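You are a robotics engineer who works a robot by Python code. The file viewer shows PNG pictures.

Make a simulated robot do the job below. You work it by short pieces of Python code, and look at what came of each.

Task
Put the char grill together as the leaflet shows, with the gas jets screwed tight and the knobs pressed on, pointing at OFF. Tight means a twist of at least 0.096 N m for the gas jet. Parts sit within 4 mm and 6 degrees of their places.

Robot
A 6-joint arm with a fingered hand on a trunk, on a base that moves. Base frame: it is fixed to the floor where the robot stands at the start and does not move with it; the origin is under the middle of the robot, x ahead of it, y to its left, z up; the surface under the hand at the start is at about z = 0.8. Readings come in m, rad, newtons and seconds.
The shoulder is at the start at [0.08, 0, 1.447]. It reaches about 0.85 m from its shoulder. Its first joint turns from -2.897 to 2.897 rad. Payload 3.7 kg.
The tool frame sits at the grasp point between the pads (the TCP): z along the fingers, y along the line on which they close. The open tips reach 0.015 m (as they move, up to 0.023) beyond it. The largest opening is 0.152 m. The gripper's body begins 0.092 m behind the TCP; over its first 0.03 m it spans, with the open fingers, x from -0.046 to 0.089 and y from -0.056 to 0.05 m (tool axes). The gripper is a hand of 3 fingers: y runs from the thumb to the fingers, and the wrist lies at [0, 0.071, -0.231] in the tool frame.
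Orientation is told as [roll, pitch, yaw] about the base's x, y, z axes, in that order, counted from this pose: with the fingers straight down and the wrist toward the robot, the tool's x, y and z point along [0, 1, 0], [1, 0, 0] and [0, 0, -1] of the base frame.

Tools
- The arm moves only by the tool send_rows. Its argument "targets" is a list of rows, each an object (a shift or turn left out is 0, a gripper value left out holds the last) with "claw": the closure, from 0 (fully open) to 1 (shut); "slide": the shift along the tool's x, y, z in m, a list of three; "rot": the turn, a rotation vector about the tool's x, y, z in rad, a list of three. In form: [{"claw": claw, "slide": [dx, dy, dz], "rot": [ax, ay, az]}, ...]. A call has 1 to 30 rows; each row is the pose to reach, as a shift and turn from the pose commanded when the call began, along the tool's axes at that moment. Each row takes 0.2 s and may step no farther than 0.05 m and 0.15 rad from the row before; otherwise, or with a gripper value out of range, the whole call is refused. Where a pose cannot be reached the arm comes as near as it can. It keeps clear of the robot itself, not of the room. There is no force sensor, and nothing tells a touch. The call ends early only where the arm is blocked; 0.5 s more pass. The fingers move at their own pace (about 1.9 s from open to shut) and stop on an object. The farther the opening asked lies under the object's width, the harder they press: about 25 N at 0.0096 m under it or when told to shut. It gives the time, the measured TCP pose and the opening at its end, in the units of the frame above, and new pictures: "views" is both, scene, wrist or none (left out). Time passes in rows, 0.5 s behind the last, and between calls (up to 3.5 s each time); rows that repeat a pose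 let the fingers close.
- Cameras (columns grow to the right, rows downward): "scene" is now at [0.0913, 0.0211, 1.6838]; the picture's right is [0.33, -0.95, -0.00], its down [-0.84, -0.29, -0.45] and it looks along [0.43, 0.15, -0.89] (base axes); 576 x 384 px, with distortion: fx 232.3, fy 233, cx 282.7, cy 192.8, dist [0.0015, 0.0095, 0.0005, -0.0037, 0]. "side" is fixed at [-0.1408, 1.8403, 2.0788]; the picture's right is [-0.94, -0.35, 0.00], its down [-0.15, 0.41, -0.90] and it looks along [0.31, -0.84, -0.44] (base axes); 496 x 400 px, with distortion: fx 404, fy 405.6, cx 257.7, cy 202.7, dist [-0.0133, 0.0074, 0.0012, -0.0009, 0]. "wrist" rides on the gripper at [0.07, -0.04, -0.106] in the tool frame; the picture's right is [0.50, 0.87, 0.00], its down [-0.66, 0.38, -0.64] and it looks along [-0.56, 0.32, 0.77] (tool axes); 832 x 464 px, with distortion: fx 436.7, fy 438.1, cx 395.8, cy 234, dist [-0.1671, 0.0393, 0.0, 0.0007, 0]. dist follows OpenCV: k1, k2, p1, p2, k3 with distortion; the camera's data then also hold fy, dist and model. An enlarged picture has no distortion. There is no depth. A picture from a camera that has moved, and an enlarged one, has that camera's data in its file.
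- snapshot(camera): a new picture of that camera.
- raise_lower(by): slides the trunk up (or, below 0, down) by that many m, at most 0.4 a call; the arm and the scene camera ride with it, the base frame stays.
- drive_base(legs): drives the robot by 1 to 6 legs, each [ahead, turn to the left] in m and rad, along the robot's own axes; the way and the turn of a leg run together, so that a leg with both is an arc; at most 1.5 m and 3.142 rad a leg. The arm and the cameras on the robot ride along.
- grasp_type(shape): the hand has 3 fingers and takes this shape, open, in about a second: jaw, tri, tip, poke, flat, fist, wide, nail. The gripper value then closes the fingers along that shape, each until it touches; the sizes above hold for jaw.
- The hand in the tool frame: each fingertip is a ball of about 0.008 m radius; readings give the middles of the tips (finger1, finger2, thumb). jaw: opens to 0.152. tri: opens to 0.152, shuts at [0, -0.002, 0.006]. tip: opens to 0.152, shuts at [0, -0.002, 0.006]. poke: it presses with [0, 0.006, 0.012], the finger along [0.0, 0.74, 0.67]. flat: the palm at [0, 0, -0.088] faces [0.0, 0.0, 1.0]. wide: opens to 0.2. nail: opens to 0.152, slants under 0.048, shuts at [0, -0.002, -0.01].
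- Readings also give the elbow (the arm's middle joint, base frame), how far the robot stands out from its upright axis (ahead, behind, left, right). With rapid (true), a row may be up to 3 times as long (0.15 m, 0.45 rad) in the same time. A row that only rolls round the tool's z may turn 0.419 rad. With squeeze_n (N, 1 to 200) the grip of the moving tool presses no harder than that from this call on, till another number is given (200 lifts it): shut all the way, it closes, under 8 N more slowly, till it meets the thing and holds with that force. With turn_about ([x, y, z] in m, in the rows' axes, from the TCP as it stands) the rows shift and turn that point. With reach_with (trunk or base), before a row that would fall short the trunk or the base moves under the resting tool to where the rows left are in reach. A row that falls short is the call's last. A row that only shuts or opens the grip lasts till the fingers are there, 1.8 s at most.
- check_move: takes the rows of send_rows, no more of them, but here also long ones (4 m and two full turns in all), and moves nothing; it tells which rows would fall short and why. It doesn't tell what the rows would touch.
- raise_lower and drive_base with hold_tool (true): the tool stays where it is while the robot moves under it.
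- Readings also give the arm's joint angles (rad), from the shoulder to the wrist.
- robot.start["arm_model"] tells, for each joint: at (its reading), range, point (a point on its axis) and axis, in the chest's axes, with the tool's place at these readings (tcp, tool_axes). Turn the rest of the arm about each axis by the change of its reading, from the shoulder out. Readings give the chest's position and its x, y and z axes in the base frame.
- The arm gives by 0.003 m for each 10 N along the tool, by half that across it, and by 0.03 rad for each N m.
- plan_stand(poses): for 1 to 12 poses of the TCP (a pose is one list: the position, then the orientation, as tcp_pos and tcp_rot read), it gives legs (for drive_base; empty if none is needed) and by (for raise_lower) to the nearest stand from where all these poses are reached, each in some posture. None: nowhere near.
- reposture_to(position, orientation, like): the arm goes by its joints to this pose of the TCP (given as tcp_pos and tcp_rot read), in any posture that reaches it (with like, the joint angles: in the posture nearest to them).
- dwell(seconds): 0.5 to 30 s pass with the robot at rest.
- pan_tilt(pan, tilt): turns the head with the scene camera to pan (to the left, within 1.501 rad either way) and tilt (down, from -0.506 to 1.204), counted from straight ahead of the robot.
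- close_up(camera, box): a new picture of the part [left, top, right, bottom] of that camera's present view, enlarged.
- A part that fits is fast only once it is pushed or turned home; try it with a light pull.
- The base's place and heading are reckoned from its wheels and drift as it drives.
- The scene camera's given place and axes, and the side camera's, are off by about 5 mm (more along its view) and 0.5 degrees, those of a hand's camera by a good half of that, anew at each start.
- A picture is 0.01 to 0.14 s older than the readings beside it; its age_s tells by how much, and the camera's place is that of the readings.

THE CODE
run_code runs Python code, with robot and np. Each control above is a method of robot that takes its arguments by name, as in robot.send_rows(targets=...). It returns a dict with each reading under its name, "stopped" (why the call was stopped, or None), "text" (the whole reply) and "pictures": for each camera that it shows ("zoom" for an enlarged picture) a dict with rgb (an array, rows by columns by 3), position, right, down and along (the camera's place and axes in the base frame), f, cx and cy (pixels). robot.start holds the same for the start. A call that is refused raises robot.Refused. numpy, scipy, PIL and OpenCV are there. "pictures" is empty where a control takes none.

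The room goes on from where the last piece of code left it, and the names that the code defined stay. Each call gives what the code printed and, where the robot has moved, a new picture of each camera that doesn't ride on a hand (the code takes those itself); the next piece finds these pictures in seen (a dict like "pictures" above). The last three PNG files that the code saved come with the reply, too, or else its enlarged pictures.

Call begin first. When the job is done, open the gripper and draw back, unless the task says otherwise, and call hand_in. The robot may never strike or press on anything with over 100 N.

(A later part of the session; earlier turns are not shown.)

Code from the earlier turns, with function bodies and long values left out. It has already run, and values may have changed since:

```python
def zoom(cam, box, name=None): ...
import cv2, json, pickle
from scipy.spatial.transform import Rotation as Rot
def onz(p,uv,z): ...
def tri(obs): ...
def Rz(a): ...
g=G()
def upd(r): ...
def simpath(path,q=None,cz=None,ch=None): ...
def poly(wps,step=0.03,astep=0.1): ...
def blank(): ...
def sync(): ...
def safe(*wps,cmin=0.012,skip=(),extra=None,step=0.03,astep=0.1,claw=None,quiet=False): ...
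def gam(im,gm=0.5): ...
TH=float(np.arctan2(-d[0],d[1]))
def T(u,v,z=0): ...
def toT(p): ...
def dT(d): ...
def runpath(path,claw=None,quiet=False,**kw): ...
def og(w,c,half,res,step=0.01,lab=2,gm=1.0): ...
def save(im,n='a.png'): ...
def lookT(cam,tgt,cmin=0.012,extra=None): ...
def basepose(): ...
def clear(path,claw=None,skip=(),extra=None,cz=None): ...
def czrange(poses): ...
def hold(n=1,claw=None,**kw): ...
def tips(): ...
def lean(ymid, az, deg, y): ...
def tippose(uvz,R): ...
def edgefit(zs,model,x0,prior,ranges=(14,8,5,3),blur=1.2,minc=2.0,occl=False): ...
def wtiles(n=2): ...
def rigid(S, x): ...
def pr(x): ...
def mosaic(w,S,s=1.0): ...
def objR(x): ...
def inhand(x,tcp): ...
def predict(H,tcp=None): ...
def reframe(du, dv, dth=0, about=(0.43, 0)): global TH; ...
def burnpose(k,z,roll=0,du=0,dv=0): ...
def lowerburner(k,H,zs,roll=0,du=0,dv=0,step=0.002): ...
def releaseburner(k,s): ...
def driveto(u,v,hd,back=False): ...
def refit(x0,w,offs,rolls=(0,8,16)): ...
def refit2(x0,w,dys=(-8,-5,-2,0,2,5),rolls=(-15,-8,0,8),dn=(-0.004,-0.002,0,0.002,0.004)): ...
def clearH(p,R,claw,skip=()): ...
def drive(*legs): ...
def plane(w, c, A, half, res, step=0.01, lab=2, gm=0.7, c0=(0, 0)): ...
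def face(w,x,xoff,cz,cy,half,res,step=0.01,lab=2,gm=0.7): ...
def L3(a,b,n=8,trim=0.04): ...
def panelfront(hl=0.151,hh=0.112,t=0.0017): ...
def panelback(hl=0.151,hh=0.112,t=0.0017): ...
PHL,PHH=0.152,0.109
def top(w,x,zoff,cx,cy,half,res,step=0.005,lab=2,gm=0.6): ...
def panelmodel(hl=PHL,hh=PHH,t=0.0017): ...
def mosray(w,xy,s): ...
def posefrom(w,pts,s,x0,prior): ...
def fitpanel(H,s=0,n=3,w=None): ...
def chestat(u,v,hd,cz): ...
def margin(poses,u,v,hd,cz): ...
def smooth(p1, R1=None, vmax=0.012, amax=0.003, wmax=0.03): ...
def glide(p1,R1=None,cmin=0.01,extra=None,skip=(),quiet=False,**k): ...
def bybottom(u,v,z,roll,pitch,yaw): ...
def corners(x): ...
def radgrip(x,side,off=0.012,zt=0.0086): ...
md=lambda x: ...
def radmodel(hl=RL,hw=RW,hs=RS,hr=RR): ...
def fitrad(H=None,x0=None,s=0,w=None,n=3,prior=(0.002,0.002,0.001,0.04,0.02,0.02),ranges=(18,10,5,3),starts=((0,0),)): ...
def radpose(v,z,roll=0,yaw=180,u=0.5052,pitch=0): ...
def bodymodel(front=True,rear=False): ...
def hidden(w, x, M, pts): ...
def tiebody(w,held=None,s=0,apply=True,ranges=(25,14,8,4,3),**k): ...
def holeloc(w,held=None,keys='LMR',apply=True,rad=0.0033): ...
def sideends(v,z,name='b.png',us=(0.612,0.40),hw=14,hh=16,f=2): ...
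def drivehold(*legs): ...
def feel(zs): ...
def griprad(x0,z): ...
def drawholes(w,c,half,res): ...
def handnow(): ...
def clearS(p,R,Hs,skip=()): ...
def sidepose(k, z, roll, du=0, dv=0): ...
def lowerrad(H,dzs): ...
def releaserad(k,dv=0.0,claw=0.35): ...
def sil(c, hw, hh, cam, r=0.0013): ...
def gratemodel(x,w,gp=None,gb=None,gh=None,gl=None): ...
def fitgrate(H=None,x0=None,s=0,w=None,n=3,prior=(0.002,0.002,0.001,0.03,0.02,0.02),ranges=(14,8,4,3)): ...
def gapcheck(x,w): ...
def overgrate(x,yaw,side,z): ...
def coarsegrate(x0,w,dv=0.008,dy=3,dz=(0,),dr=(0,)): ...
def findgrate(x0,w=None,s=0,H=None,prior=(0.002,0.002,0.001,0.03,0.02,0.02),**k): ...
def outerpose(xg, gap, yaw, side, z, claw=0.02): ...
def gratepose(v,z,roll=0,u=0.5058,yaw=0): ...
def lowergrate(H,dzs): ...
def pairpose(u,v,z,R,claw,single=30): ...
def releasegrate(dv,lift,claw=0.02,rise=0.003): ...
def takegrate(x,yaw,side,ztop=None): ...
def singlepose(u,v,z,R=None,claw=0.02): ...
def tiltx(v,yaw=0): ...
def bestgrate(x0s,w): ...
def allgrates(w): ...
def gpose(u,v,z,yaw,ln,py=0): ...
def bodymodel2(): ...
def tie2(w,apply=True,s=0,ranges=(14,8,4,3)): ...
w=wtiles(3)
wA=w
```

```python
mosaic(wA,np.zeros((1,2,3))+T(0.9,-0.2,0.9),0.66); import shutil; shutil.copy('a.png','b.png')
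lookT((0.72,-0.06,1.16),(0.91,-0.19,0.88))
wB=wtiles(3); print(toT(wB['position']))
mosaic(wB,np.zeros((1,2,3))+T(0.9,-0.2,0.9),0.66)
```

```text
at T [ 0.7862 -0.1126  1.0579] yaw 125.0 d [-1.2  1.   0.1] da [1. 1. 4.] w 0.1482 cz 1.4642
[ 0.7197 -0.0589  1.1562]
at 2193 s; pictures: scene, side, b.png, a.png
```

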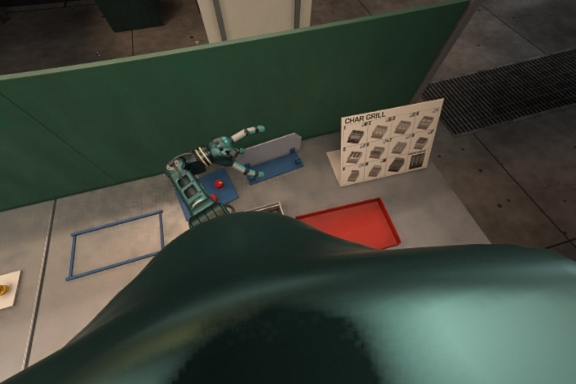

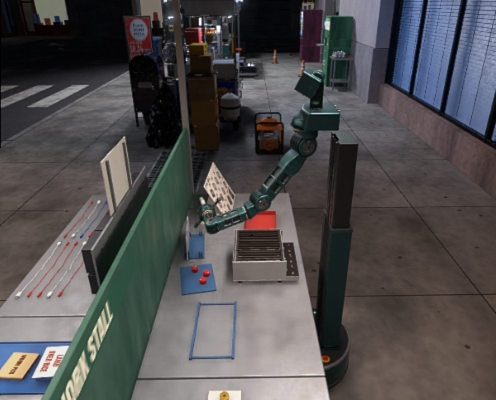

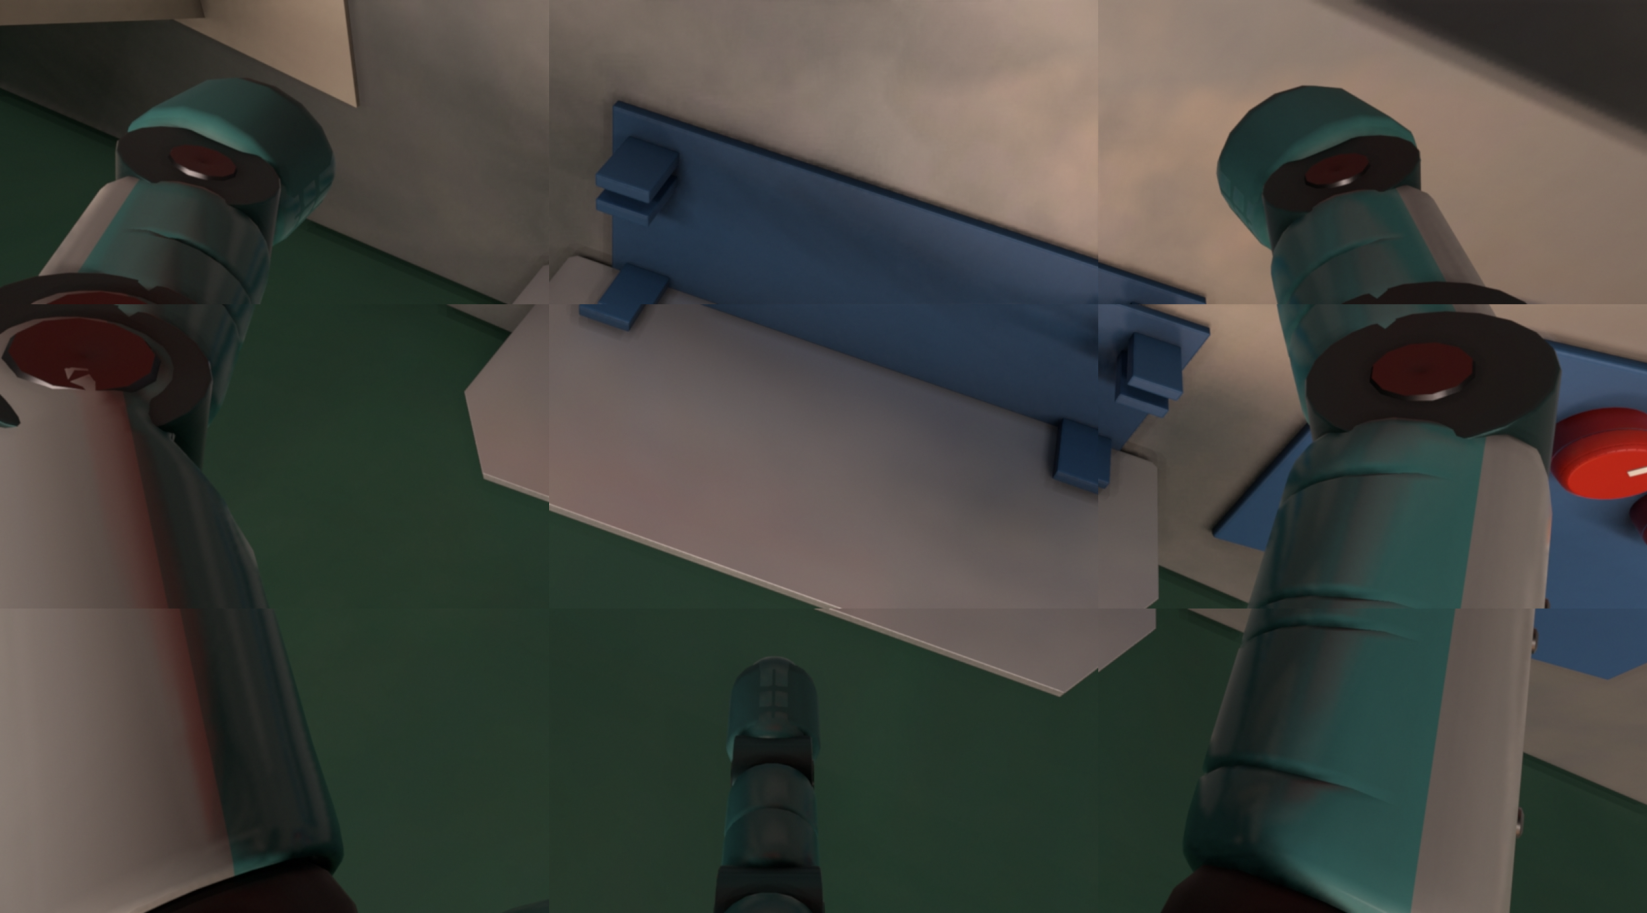

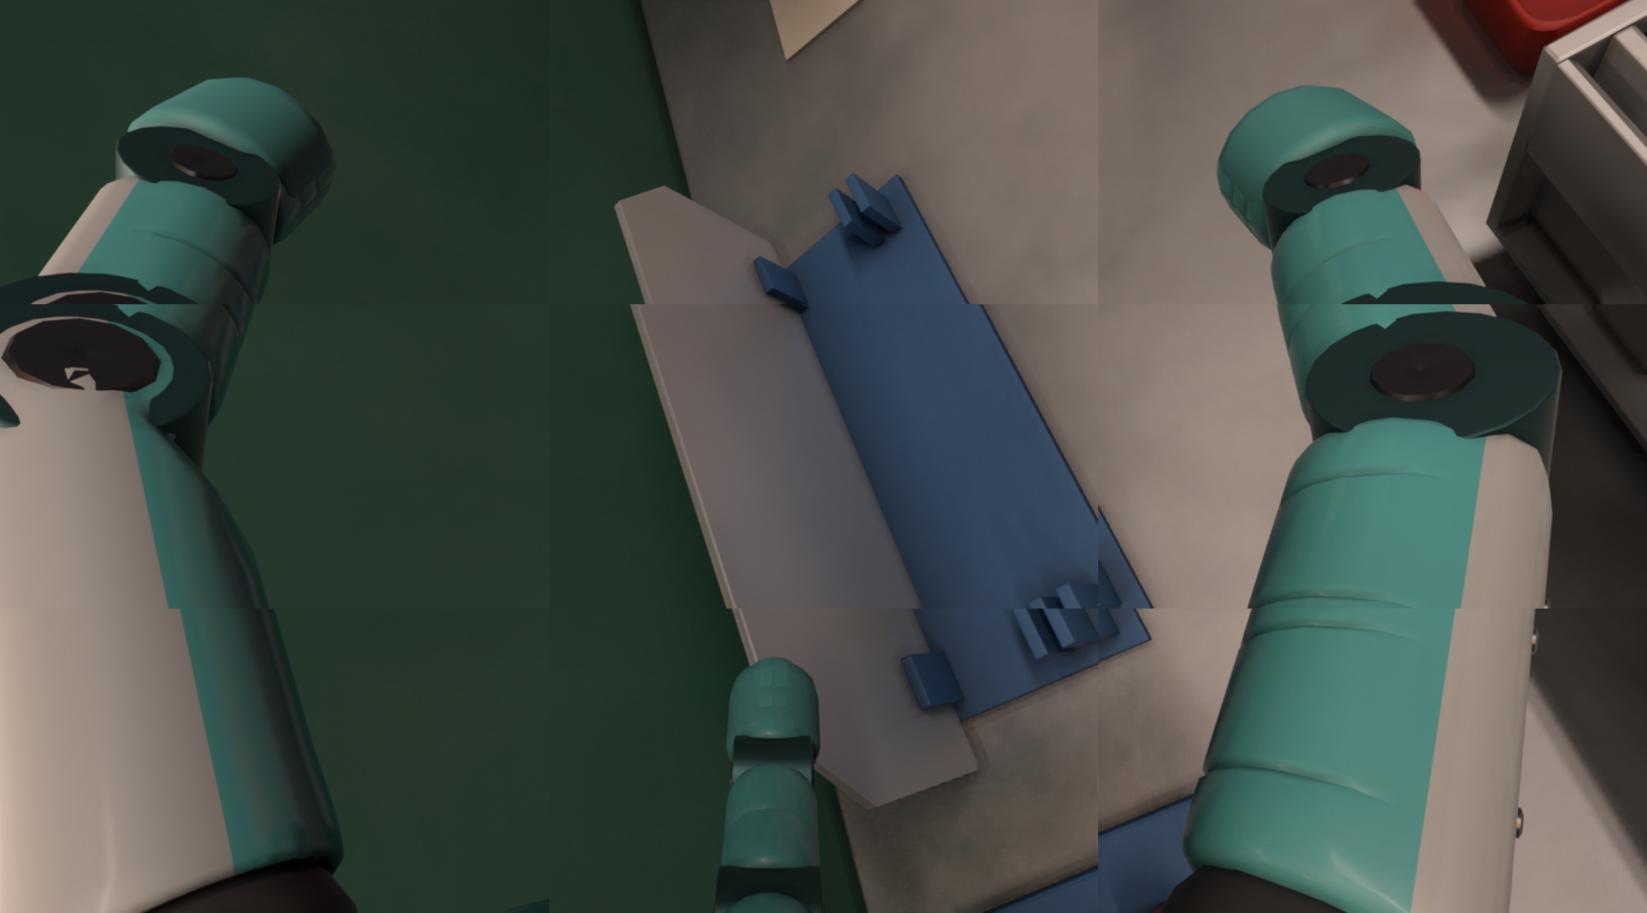

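```python
pairs={'Rtop':((484,475),(620,205)),'Rsh':((465,392),(665,186)),'Rbot':((572,254),(773,243)),'Lsh':((1156,627),(876,806)),'Lbot':((1157,462),(977,770))}
Pg={}
for k,(a,b) in pairs.items():
    X,e=tri([mosray(wA,a,0.66),mosray(wB,b,0.66)]); Pg[k]=toT(X); print(k,(Pg[k]*1000).round(1),np.round(np.array(e)*1000,1))
c=(Pg['Rsh']+Pg['Lsh'])/2; d=Pg['Lsh']-Pg['Rsh']; print('len',np.linalg.norm(d),'yaw',np.degrees(np.arctan2(-d[0],d[1])),c)
xG=np.r_[c[0],c[1],Pg['Rtop'][2],0,0,np.arctan2(-d[0],d[1])]
save(face(wA,xG,0,-0.055,0,(0.075,0.17),0.0002),'a.png')
```

```text
Rtop [ 924.7 -314.3  935.9] [0.3 0.3]
Rsh [ 925.9 -346.2  897. ] [0.1 0.1]
Rbot [ 925.5 -346.1  806.8] [0. 0.]
Lsh [896.1 -43.2 896.6] [0.3 0.3]
Lbot [898.6 -42.4 803.8] [0.9 0.9]
len 0.30445251230026676 yaw 5.622280118524366 [ 0.911  -0.1947  0.8968]
at 2193 s; pictures: a.png
```

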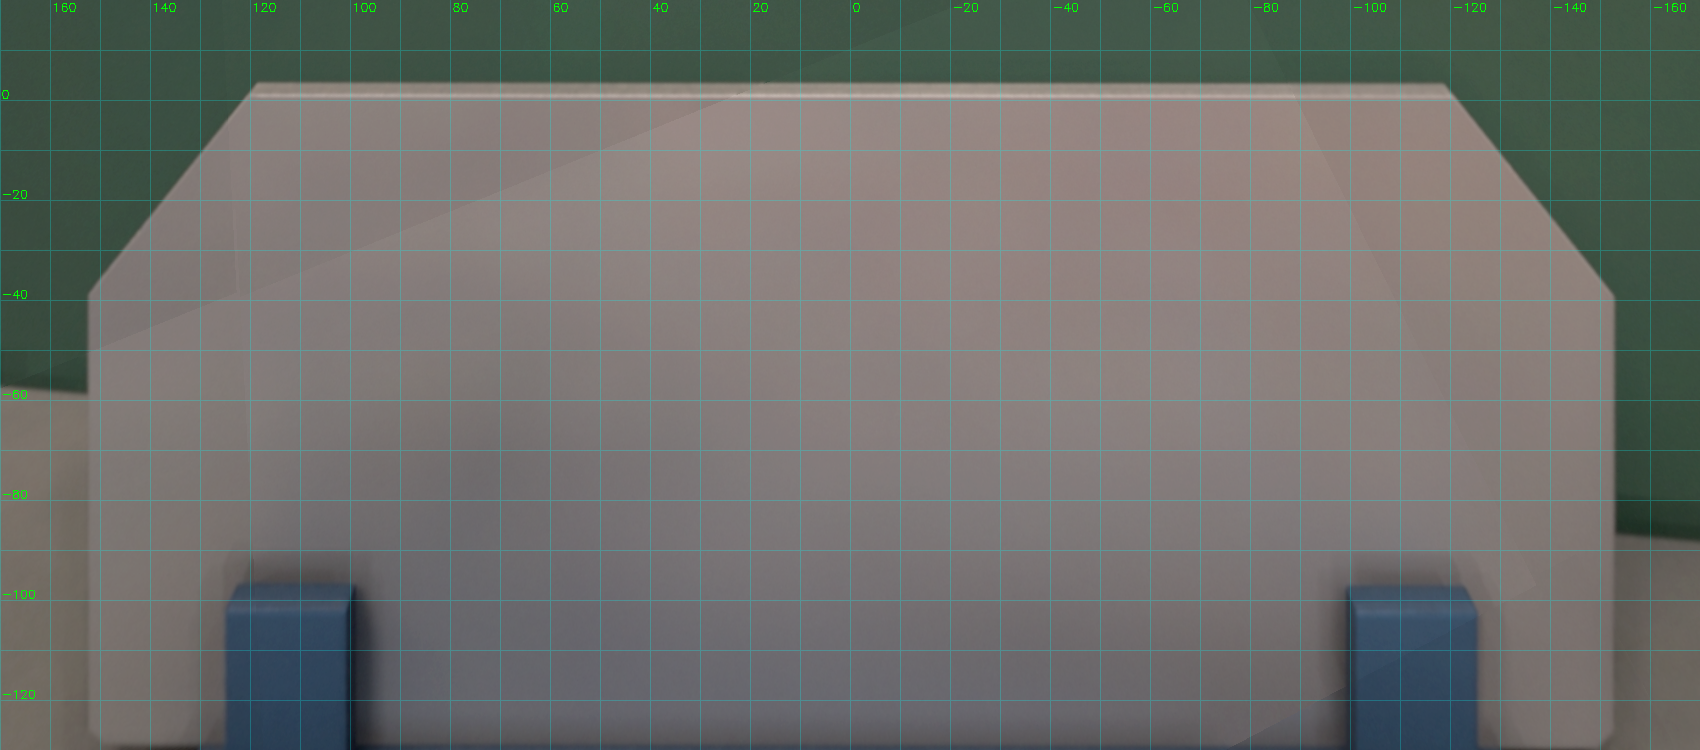

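```python
print(PHL,PHH)
for xy in [(430,273),(200,176),(1200,584)]:
    z,uv=mosray(wA,xy,0.66); print(toT(onz(z,uv,0.802)))
for xy in [(660,70),(680,150),(852,860)]:
    z,uv=mosray(wB,xy,0.66); print(toT(onz(z,uv,0.802)))
GDL,GDH,GDT=0.1526,0.130,0.0017
def guardpoly(hl=None,hh=None):
    hl=GDL if hl is None else hl; hh=GDH if hh is None else hh
    return np.array([[hl-0.032,0],[-hl+0.032,0],[-hl,-0.040],[-hl,-hh+0.003],[-hl+0.003,-hh],[hl-0.003,-hh],[hl,-hh+0.003],[hl,-0.040]])
def guardmodel(x,w,hl=None,hh=None,zmin=-1):
    cam=objR(x).T@(w['position']-T(*x[:3])); P=guardpoly(hl,hh); S=[]; sx=np.sign(cam[0])
    for i in range(8):
        a,b=P[i],P[(i+1)%8]; d=b-a; L=np.linalg.norm(d)
        if L<0.01: continue
        n=np.array([d[1],-d[0]])/L; a2,b2=a+d/L*0.002,b-d/L*0.002; k=int(max(5,L/0.010))
        xs=[-sx*GDT] if n@(cam[1:]-a)>0 else [sx*GDT]
        for t in xs: S+=L3([t,*a2],[t,*b2],k,0)
    return [s for s in S if (s[0][2]+s[1][2])/2>zmin]
def fitguard(H=None,x0=None,w=None,s=0,prior=(0.002,0.002,0.001,0.02,0.03,0.02),ranges=(14,8,4,3),zmin=-1):
    w=wtiles(3) if w is None else w; x0=predict(H,w['tcp']) if x0 is None else np.array(x0,float)
    S=guardmodel(x0,w,zmin=zmin); x,q=edgefit(w['tiles'],lambda x:rigid(S,x),x0,prior,ranges=ranges,occl=True)
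    H2=inhand(x,w['tcp']); t=''
    if H is not None: t='change %s %s'%(((H2[0]-H[0])*1000).round(1),np.degrees(Rot.from_matrix(H[1].T@H2[1]).as_rotvec()).round(1))
    print('guard',pr(x),q,'sd',(g.cov*1000).round(1),'in hand',(H2[0]*1000).round(1),t)
    if s: mosaic(w,rigid(S,x),s)
    return H2,x,w
xG[0]+=0.0017; xG[2]+=0.0008
_,xa,_=fitguard(x0=xG,w=wA,s=0.6); shutil.copy('a.png','b.png'); _,xb_,_=fitguard(x0=xG,w=wB,s=0.6)
```

```text
0.152 0.109
[ 0.9809 -0.4289  0.802 ]
[ 0.9809 -0.5918  0.802 ]
[0.9833 0.0484 0.802 ]
[ 0.9793 -0.5475  0.802 ]
[ 0.9802 -0.4688  0.802 ]
[ 0.984  -0.0157  0.802 ]
guard [ 913.2 -194.7  936.9] mm, [0.03 0.22 5.54] deg (0.05, 82) sd [0.2 0.3 0.1 1.7 1.3 2. ] in hand [-138.1   77.4  104. ] 
guard [ 913.2 -194.9  937.6] mm, [-0.01  0.1   5.66] deg (0.02, 70) sd [0.2 0.2 0.3 2.3 1.  1.4] in hand [-121.6   24.1  147.1]
at 2193 s; pictures: b.png, a.png
```

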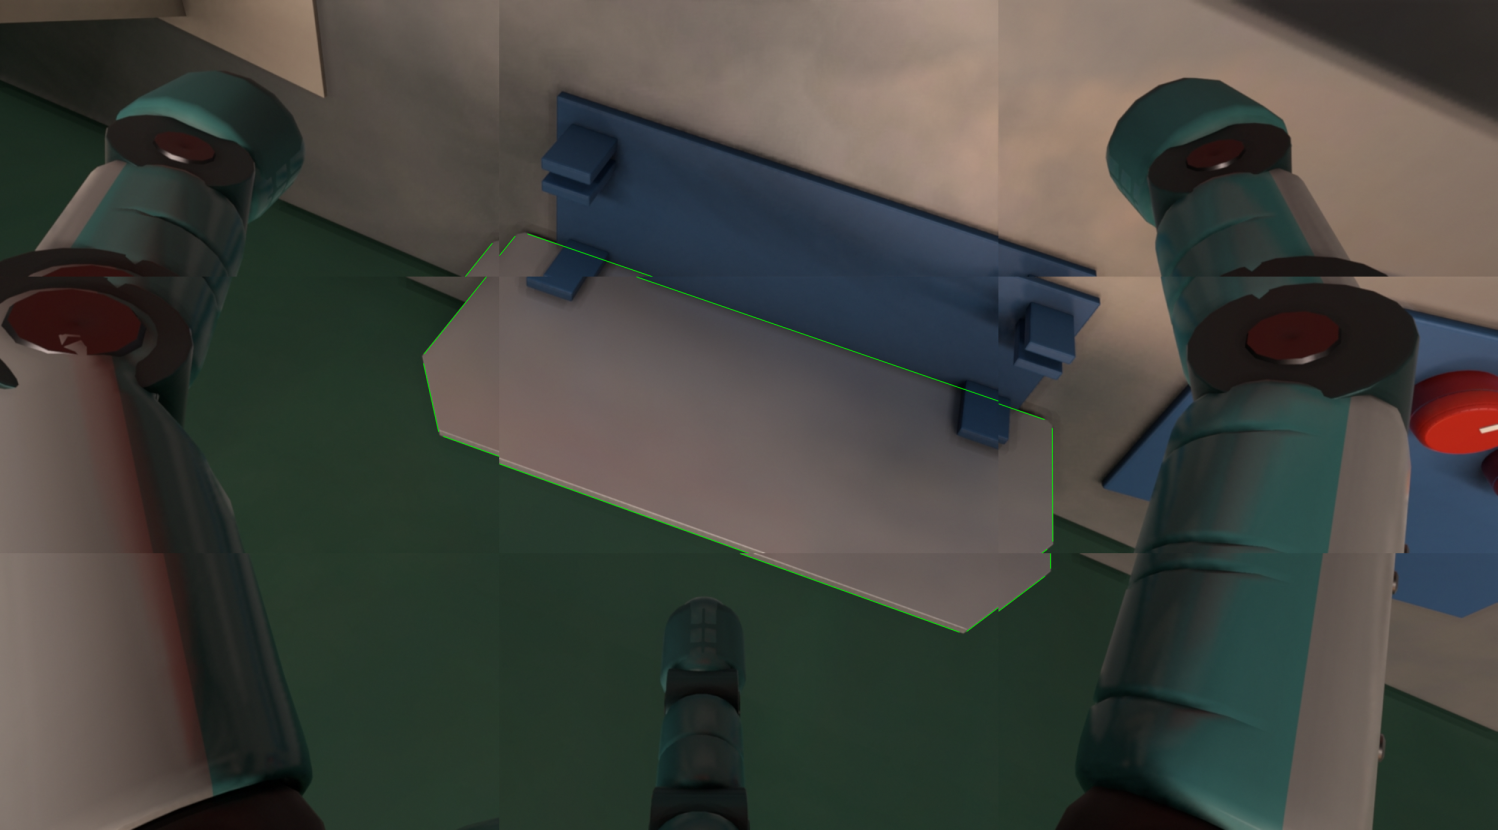

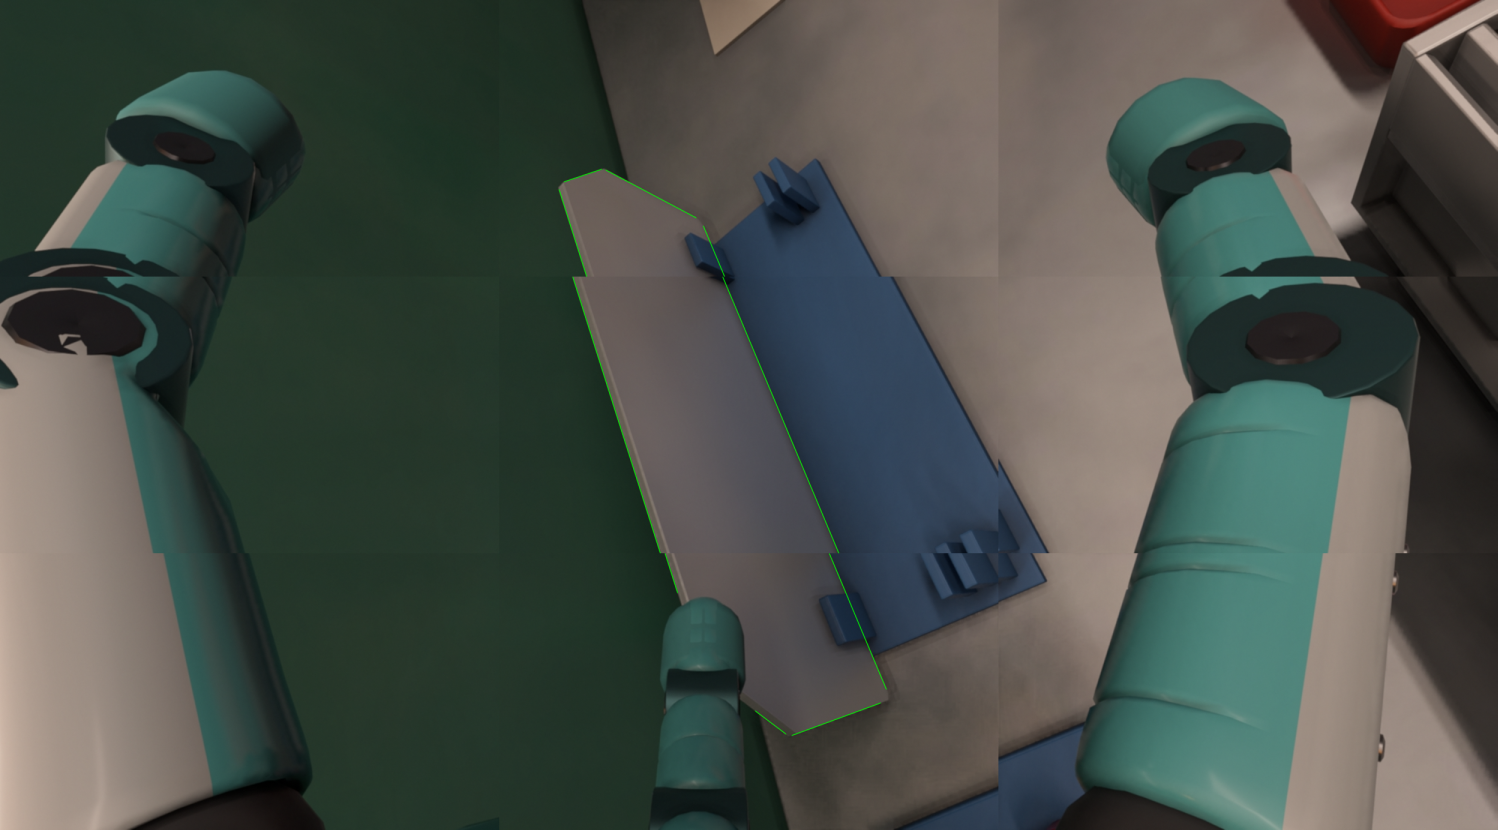

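```python
xG=(xa+xb_)/2; xG[3:5]=0
def guardgrip(x,depth,ln=3,off=0.004):
    y=np.degrees(x[5]); R=lean(120+y,180+y,ln,120+y); c=x[:3]+Rz(x[5])@[off,0,-depth]; return tippose(c,R)
gp=guardgrip(xG,0.035); gu=guardgrip(xG,-0.04); gl_=(gp[0]+[0,0,0.05],gp[1])
print(czrange([gp,gu,gl_]))
for cz in (1.22,1.25,1.28,1.3): print(cz,clear([gp],0.75,('guard',),cz=cz), clear([gp],0.75,('guard','wall'),cz=cz),clear([gp],0.75,('guard','wall','rack'),cz=cz))
hold(3,0.75)
R=gp[1]; path=poly([(T(0.76,-0.16,1.07),R)],0.03,0.1); print(clear(path),simpath(path))
blank()
```

```text
[(1.1, 0.42), (1.11, 0.42), (1.12, 0.43), (1.13, 0.43), (1.14, 0.44), (1.15, 0.45), (1.16, 0.46), (1.17, 0.47), (1.18, 0.48), (1.19, 0.49), (1.2, 0.51), (1.21, 0.5), (1.22, 0.48), (1.23, 0.46), (1.24, 0.44), (1.25, 0.41), (1.26, 0.38), (1.27, 0.35), (1.28, 0.31), (1.29, 0.26), (1.3, 0.2), (1.31, 0.12)]
1.22 (0.016, 'wall', (0, 0)) (0.0524, 'rack', (0, 5)) (0.0846, 'guardL1', (0, 14))
1.25 (0.016, 'wall', (0, 0)) (0.0524, 'rack', (0, 5)) (0.0846, 'guardL1', (0, 14))
1.28 (0.016, 'wall', (0, 0)) (0.0524, 'rack', (0, 5)) (0.0846, 'guardL1', (0, 14))
1.3 (0.016, 'wall', (0, 0)) (0.0524, 'rack', (0, 5)) (0.0846, 'guardL1', (0, 14))
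(0.1281, 'guard', (0, 14)) {'bad': [], 'marg': 0.393, 'elbowz': 1.165, 'jump': 0.23, 'q': array([ 0.14,  0.47,  0.  ,  1.72, -0.48, -1.61, -2.47])}
at 2196 s; pictures: scene, side, a.png
```

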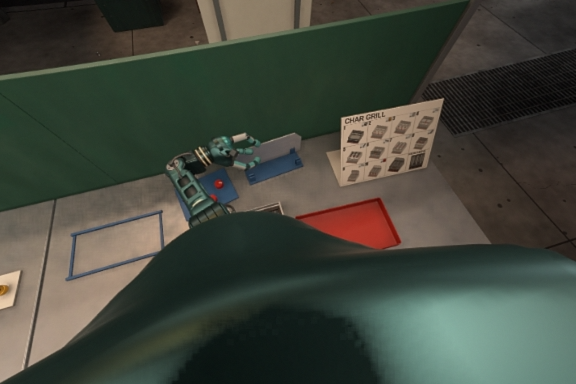

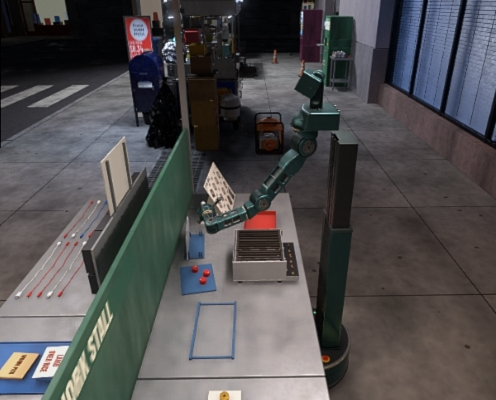

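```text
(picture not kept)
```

```python
def trunkhold(z,extra=None,cmin=0.015,skip=()):
    z0=g.r['chest position'][2]
    for cz in np.linspace(z0,z,6):
        cl=clear([(g.p,g.R)],cz=cz,extra=extra,skip=skip); s=simpath([(g.p,g.R)],cz=cz)
        if cl[0]<cmin or s['bad']: raise RuntimeError('trunkhold %s %s %s'%(cz,cl,s))
    r=upd(robot.raise_lower(by=float(z-z0),hold_tool=True)); sync(); print('chest',r['chest position'][2],'tcp',toT(g.p),'stopped',r['stopped'])
gp=guardgrip(xG,0.035,ln=5); gu=guardgrip(xG,-0.04,ln=5); R=gp[1]
print(czrange([(T(0.80,-0.19,1.0),R)]))
safe((T(0.77,-0.17,1.03),R),quiet=True)
trunkhold(1.38)
safe((T(0.82,-0.19,1.0),R),quiet=True)
trunkhold(1.26)
safe((gu[0]-Rz(TH)@[0.02,0,0],R),cmin=0.01)
_,x,w=fitguard(x0=xG,s=0.6)
z=zoom('side',[165,185,248,252]); save(cv2.resize(gam(z['rgb'],0.7),None,fx=2,fy=2,interpolation=cv2.INTER_CUBIC),'b.png')
```

```text
[(1.18, 0.03), (1.19, 0.05), (1.2, 0.07), (1.21, 0.08), (1.22, 0.1), (1.23, 0.12), (1.24, 0.14), (1.25, 0.16), (1.26, 0.19), (1.27, 0.21), (1.28, 0.23), (1.29, 0.25), (1.3, 0.28), (1.31, 0.3), (1.32, 0.32), (1.33, 0.35), (1.34, 0.38), (1.35, 0.4), (1.36, 0.43), (1.37, 0.45), (1.38, 0.48), (1.39, 0.51), (1.4, 0.54), (1.41, 0.57), (1.42, 0.58), (1.43, 0.59), (1.44, 0.61), (1.45, 0.62), (1.46, 0.64), (1.47, 0.65), (1.48, 0.67)]
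chest 1.3796 tcp [ 0.7705 -0.1712  1.0303] stopped None
chest 1.2586 tcp [ 0.8214 -0.1894  1.0005] stopped None
at T [ 0.8964 -0.1962  0.9836] yaw 125.6 d [-0.2 -1.7  0.4] da [6. 3. 2.] w 0.0381 cz 1.2586
guard [ 913.1 -194.5  937.5] mm, [-0.21 -0.19  5.66] deg (0.05, 41) sd [0.3 1.3 0.8 3.8 1.6 1.6] in hand [-9.8 -7.2 47.3]
at 2205 s; pictures: scene, side, a.png, b.png
```

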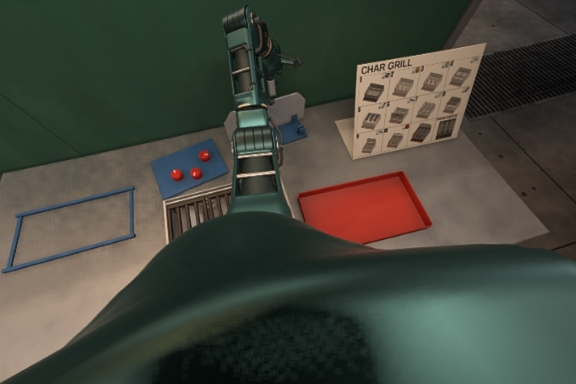

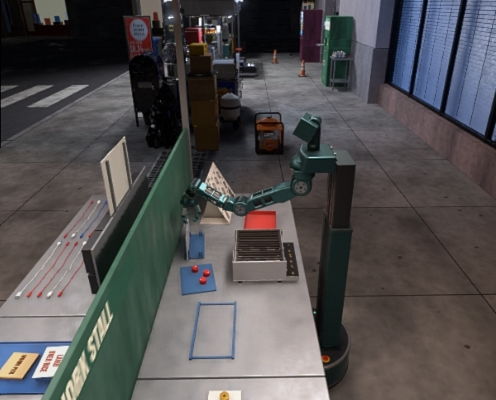

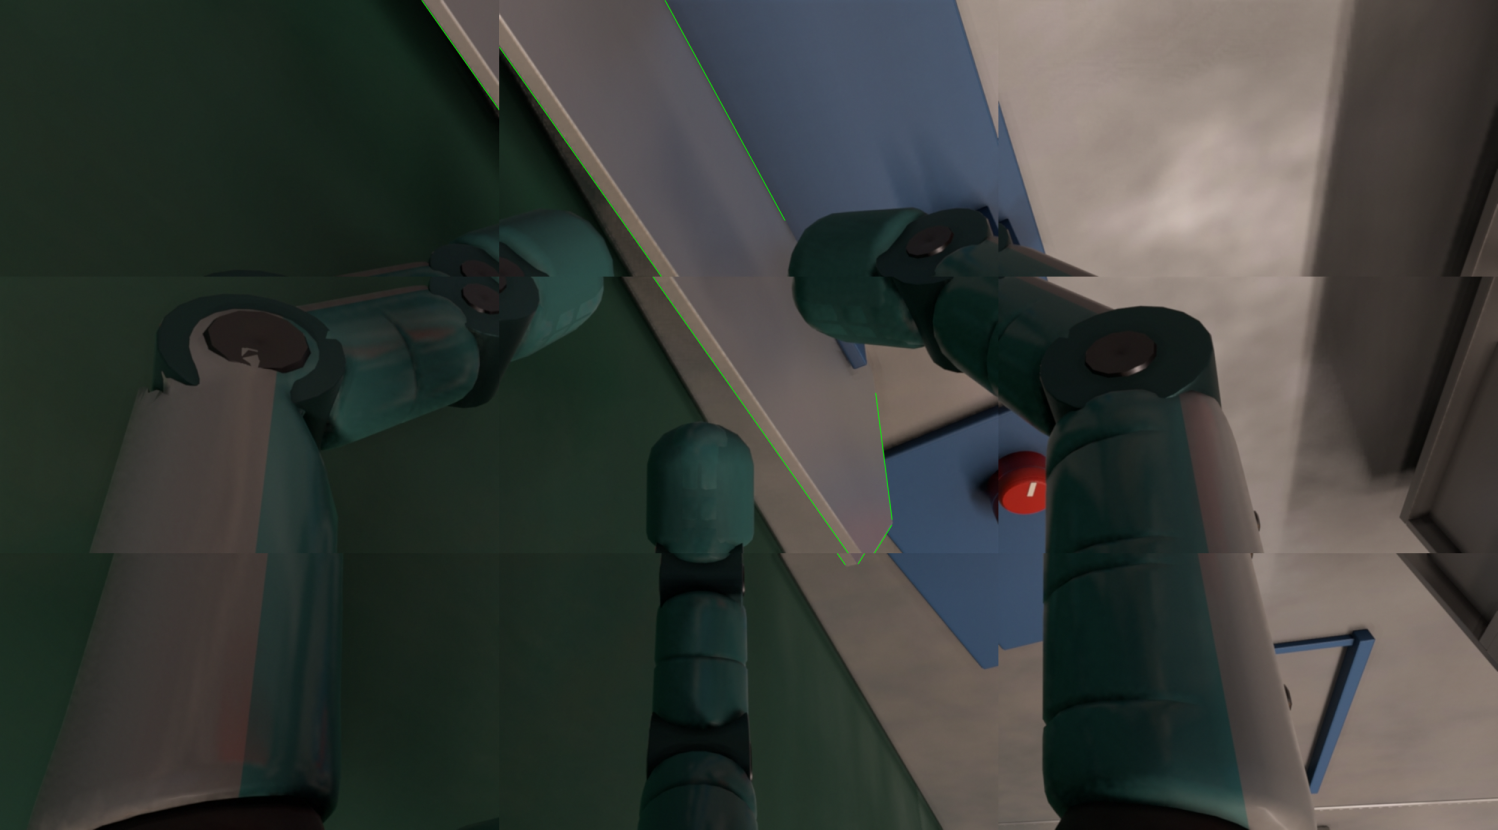

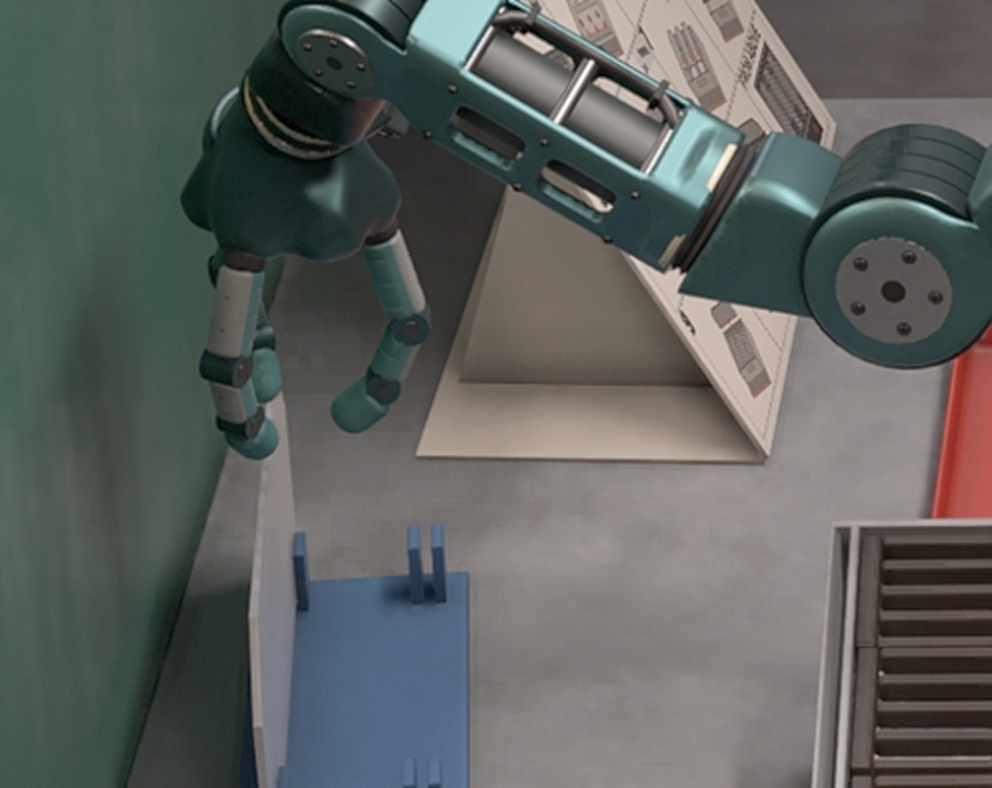

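```python
glide(*gu,cmin=0.01,vmax=0.005)
glide(*guardgrip(xG,-0.012,ln=5),cmin=0.01,skip=('guard',),vmax=0.005,quiet=True)
_,x,w=fitguard(x0=xG); gapcheck(x,w)
glide(*gp,cmin=0.01,skip=('guard',),vmax=0.005,amax=0.002)
_,x,w=fitguard(x0=xG,s=0.6); gapcheck(x,w)
```

```text
at T [ 0.9162 -0.1936  0.9825] yaw 125.6 d [-0.4  0.8 -0.7] da [-1. -3.  2.] w 0.0381 cz 1.2586
guard [ 912.9 -194.8  937.4] mm, [ 0.03 -0.01  5.67] deg (0.09, 39) sd [0.2 1.5 0.7 3.9 1.4 1.5] in hand [ 4.5  2.8 17.5] 
   tips in grate axes [[-23.0, -0.2, 9.8], [17.8, 22.7, 13.2], [18.6, -24.5, 12.7]]
at T [ 0.9152 -0.1946  0.9091] yaw 125.6 d [-1.5 -0.2  0.9] da [-1. -3.  2.] w 0.0381 cz 1.2586
guard [ 912.2 -194.2  936.9] mm, [-0.13  0.01  5.57] deg (0.38, 45) sd [0.2 1.9 0.5 2.4 1.8 1.5] in hand [  0.8   1.4 -28.8] 
   tips in grate axes [[-22.8, -0.8, -36.6], [18.0, 22.1, -33.1], [18.9, -25.0, -33.8]]
at 2212 s; pictures: scene, side, a.png
```

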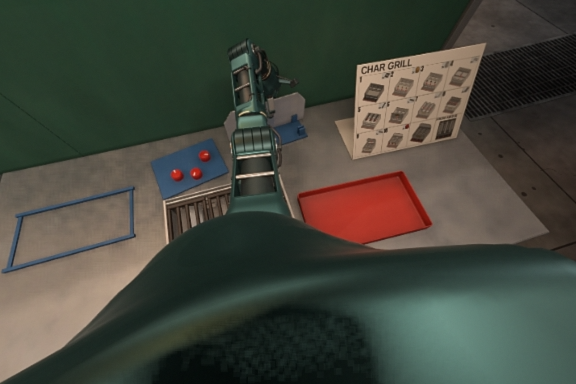

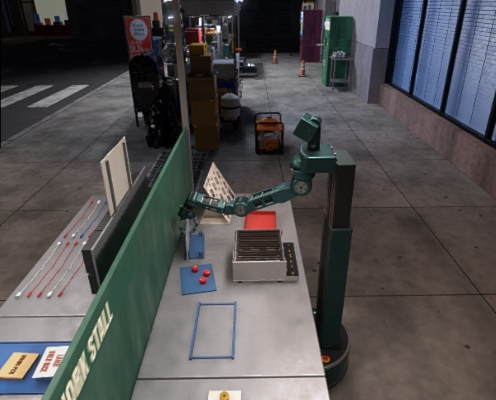

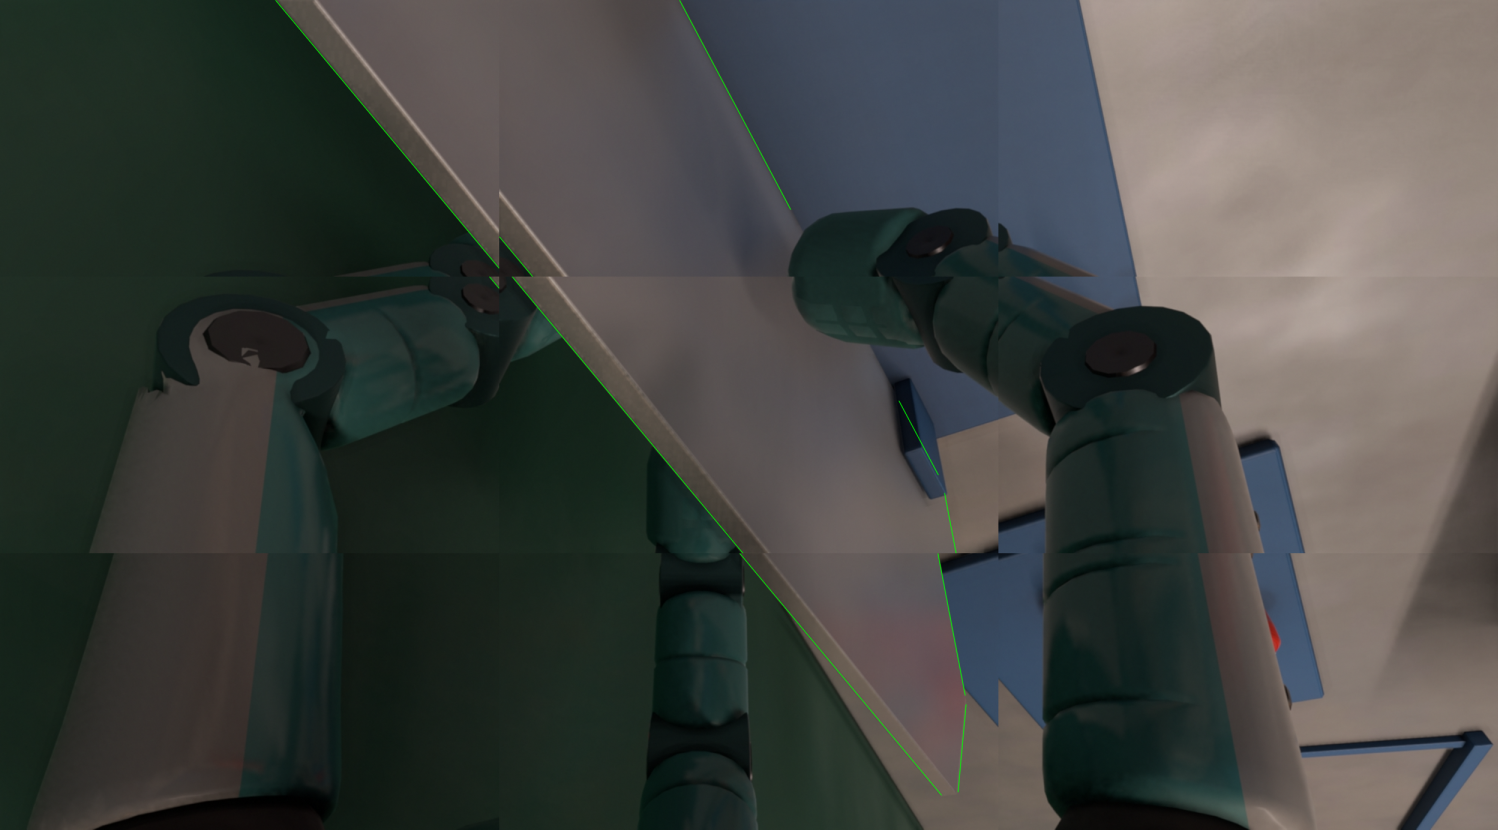

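```python
g.free=False
hold(2,0.85); hold(6,1.0,squeeze_n=22); print(tips())
Hd,x,w=fitguard(x0=xG,ranges=(18,10,5,3)); gapcheck(x,w); print('give',(dT(g.cp-g.p)*1000).round(1))
runpath(smooth(g.p+[0,0,0.008],vmax=0.002,amax=0.001),quiet=True)
Hd,x,w=fitguard(Hd,s=0.6,ranges=(25,14,8,4,3)); gapcheck(x,w); print('give',(dT(g.cp-g.p)*1000).round(1)); print(tips())
```

```text
tips [[9.8, 5.5, 6.2], [-6.8, 3.3, 5.0], [-0.1, -6.5, 4.8]] circle c [1.8 2. ] r 8.7 w 1.0
guard [ 910.6 -194.3  937.2] mm, [-0.05 -0.62  5.66] deg (0.19, 42) sd [0.2 1.8 0.5 2.4 1.6 1.4] in hand [  0.7   2.7 -30.2] 
   tips in grate axes [[-6.4, -2.1, -37.0], [8.9, 4.3, -34.6], [8.0, -7.5, -34.5]]
give [-0.8 -1.2 -1.1]
guard [ 914.6 -193.7  940.1] mm, [1.62 0.25 7.34] deg (0.83, 38) sd [0.3 2.1 0.7 3.6 2.6 2.3] in hand [ -1.4   0.6 -24.2] change [-2.1 -2.1  6. ] [1.7 0.8 1.6]
   tips in grate axes [[-9.3, -1.9, -31.4], [6.1, 4.1, -28.9], [4.9, -7.7, -28.5]]
give [-0.3 -0.1 -0.5]
tips [[9.8, 5.5, 6.2], [-6.8, 3.3, 5.0], [-0.1, -6.5, 4.8]] circle c [1.8 2. ] r 8.7 w 0.9
at 2217 s; pictures: scene, side, a.png
```

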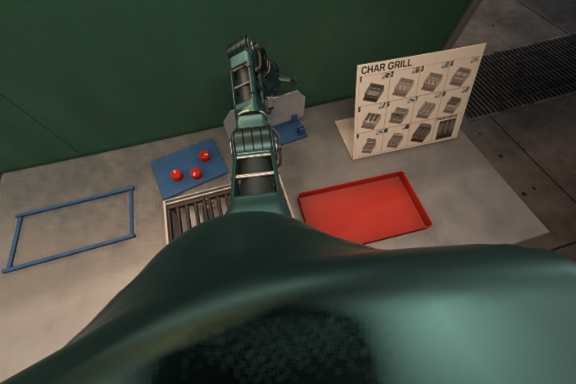

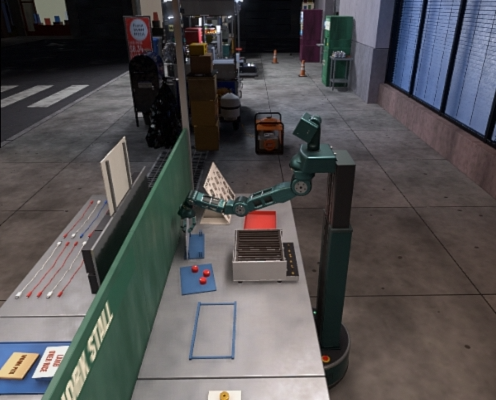

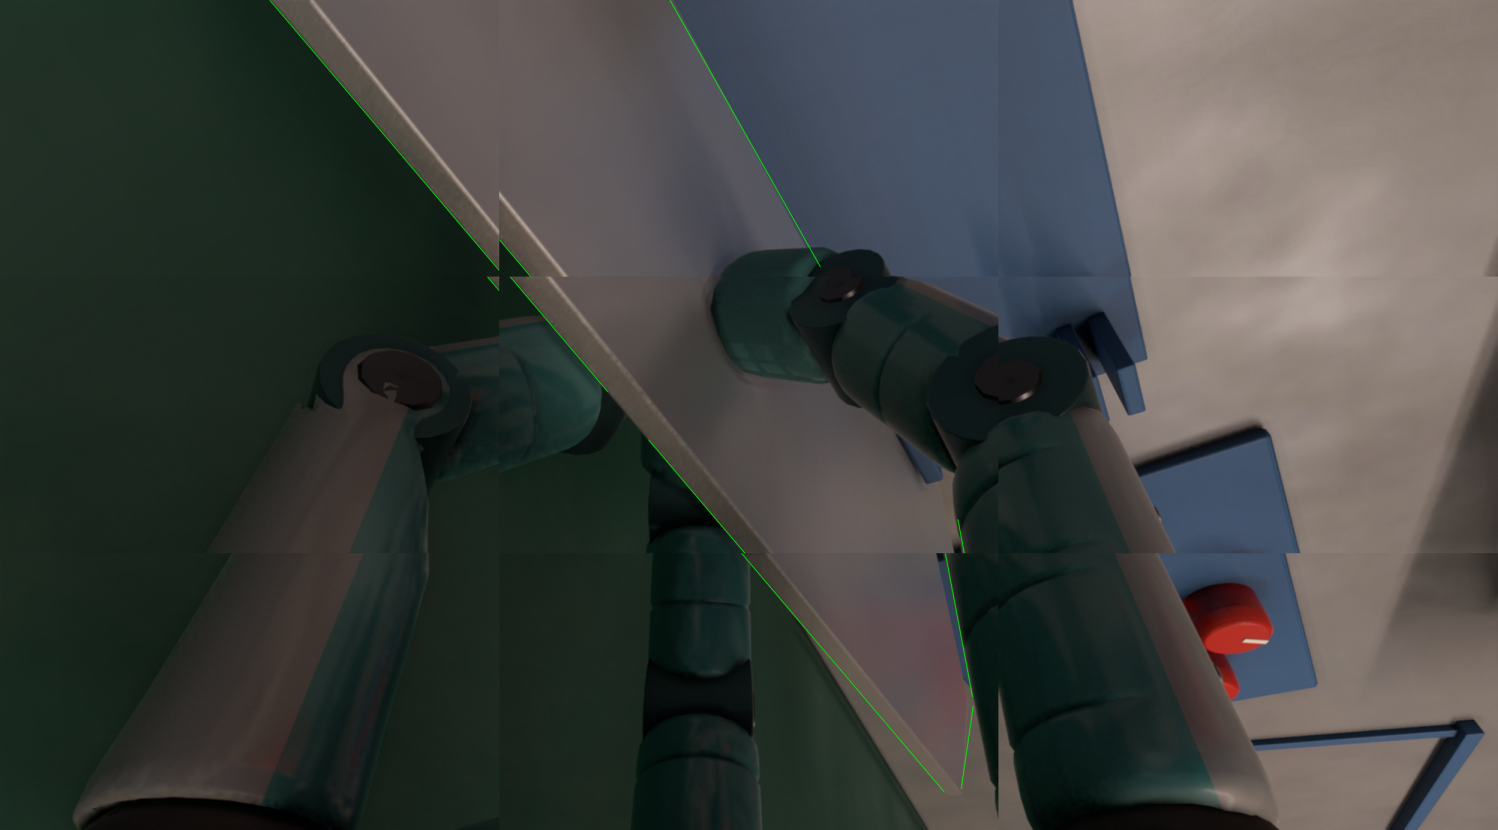

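```python
x0=xG.copy(); x0[:3]=[0.9112,-0.1943,0.9445]; x0[4]=np.radians(-0.6)
Hd,x,w=fitguard(x0=x0,ranges=(8,5,3)); gapcheck(x,w)
for dz in (0.012,0.02):
    runpath(smooth(g.p+[0,0,dz],vmax=0.003,amax=0.001),quiet=True)
    Hd,x,w=fitguard(Hd,ranges=(10,6,4,3),s=0.6); print('give',(dT(g.cp-g.p)*1000).round(1))
z=zoom('side',[165,200,248,267]); save(cv2.resize(gam(z['rgb'],0.7),None,fx=2,fy=2,interpolation=cv2.INTER_CUBIC),'b.png')
```

```text
guard [ 911.1 -194.   945.3] mm, [-0.74 -0.83  5.77] deg (0.43, 42) sd [0.3 1.9 0.6 2.7 2.  1.6] in hand [  1.2   2.2 -29.8] 
   tips in grate axes [[-6.4, -0.9, -36.5], [8.9, 5.5, -34.1], [8.0, -6.4, -34.2]]
guard [ 911.1 -193.8  958.3] mm, [-0.73 -0.69  5.63] deg (0.49, 40) sd [0.2 1.9 0.6 2.6 1.8 1.6] in hand [  1.    2.7 -30.2] change [-0.2  0.5 -0.5] [ 0.   0.2 -0.1]
give [-0.1 -0.4  0.1]
guard [ 910.9 -192.4  977.3] mm, [-0.29 -0.67  6.16] deg (0.74, 17) sd [0.6 2.1 0.9 8.6 4.1 5.5] in hand [  1.1   3.4 -30.4] change [ 0.1  0.7 -0.2] [0.5 0.  0.5]
give [ 0.2  0.4 -1. ]
at 2221 s; pictures: scene, side, a.png, b.png
```

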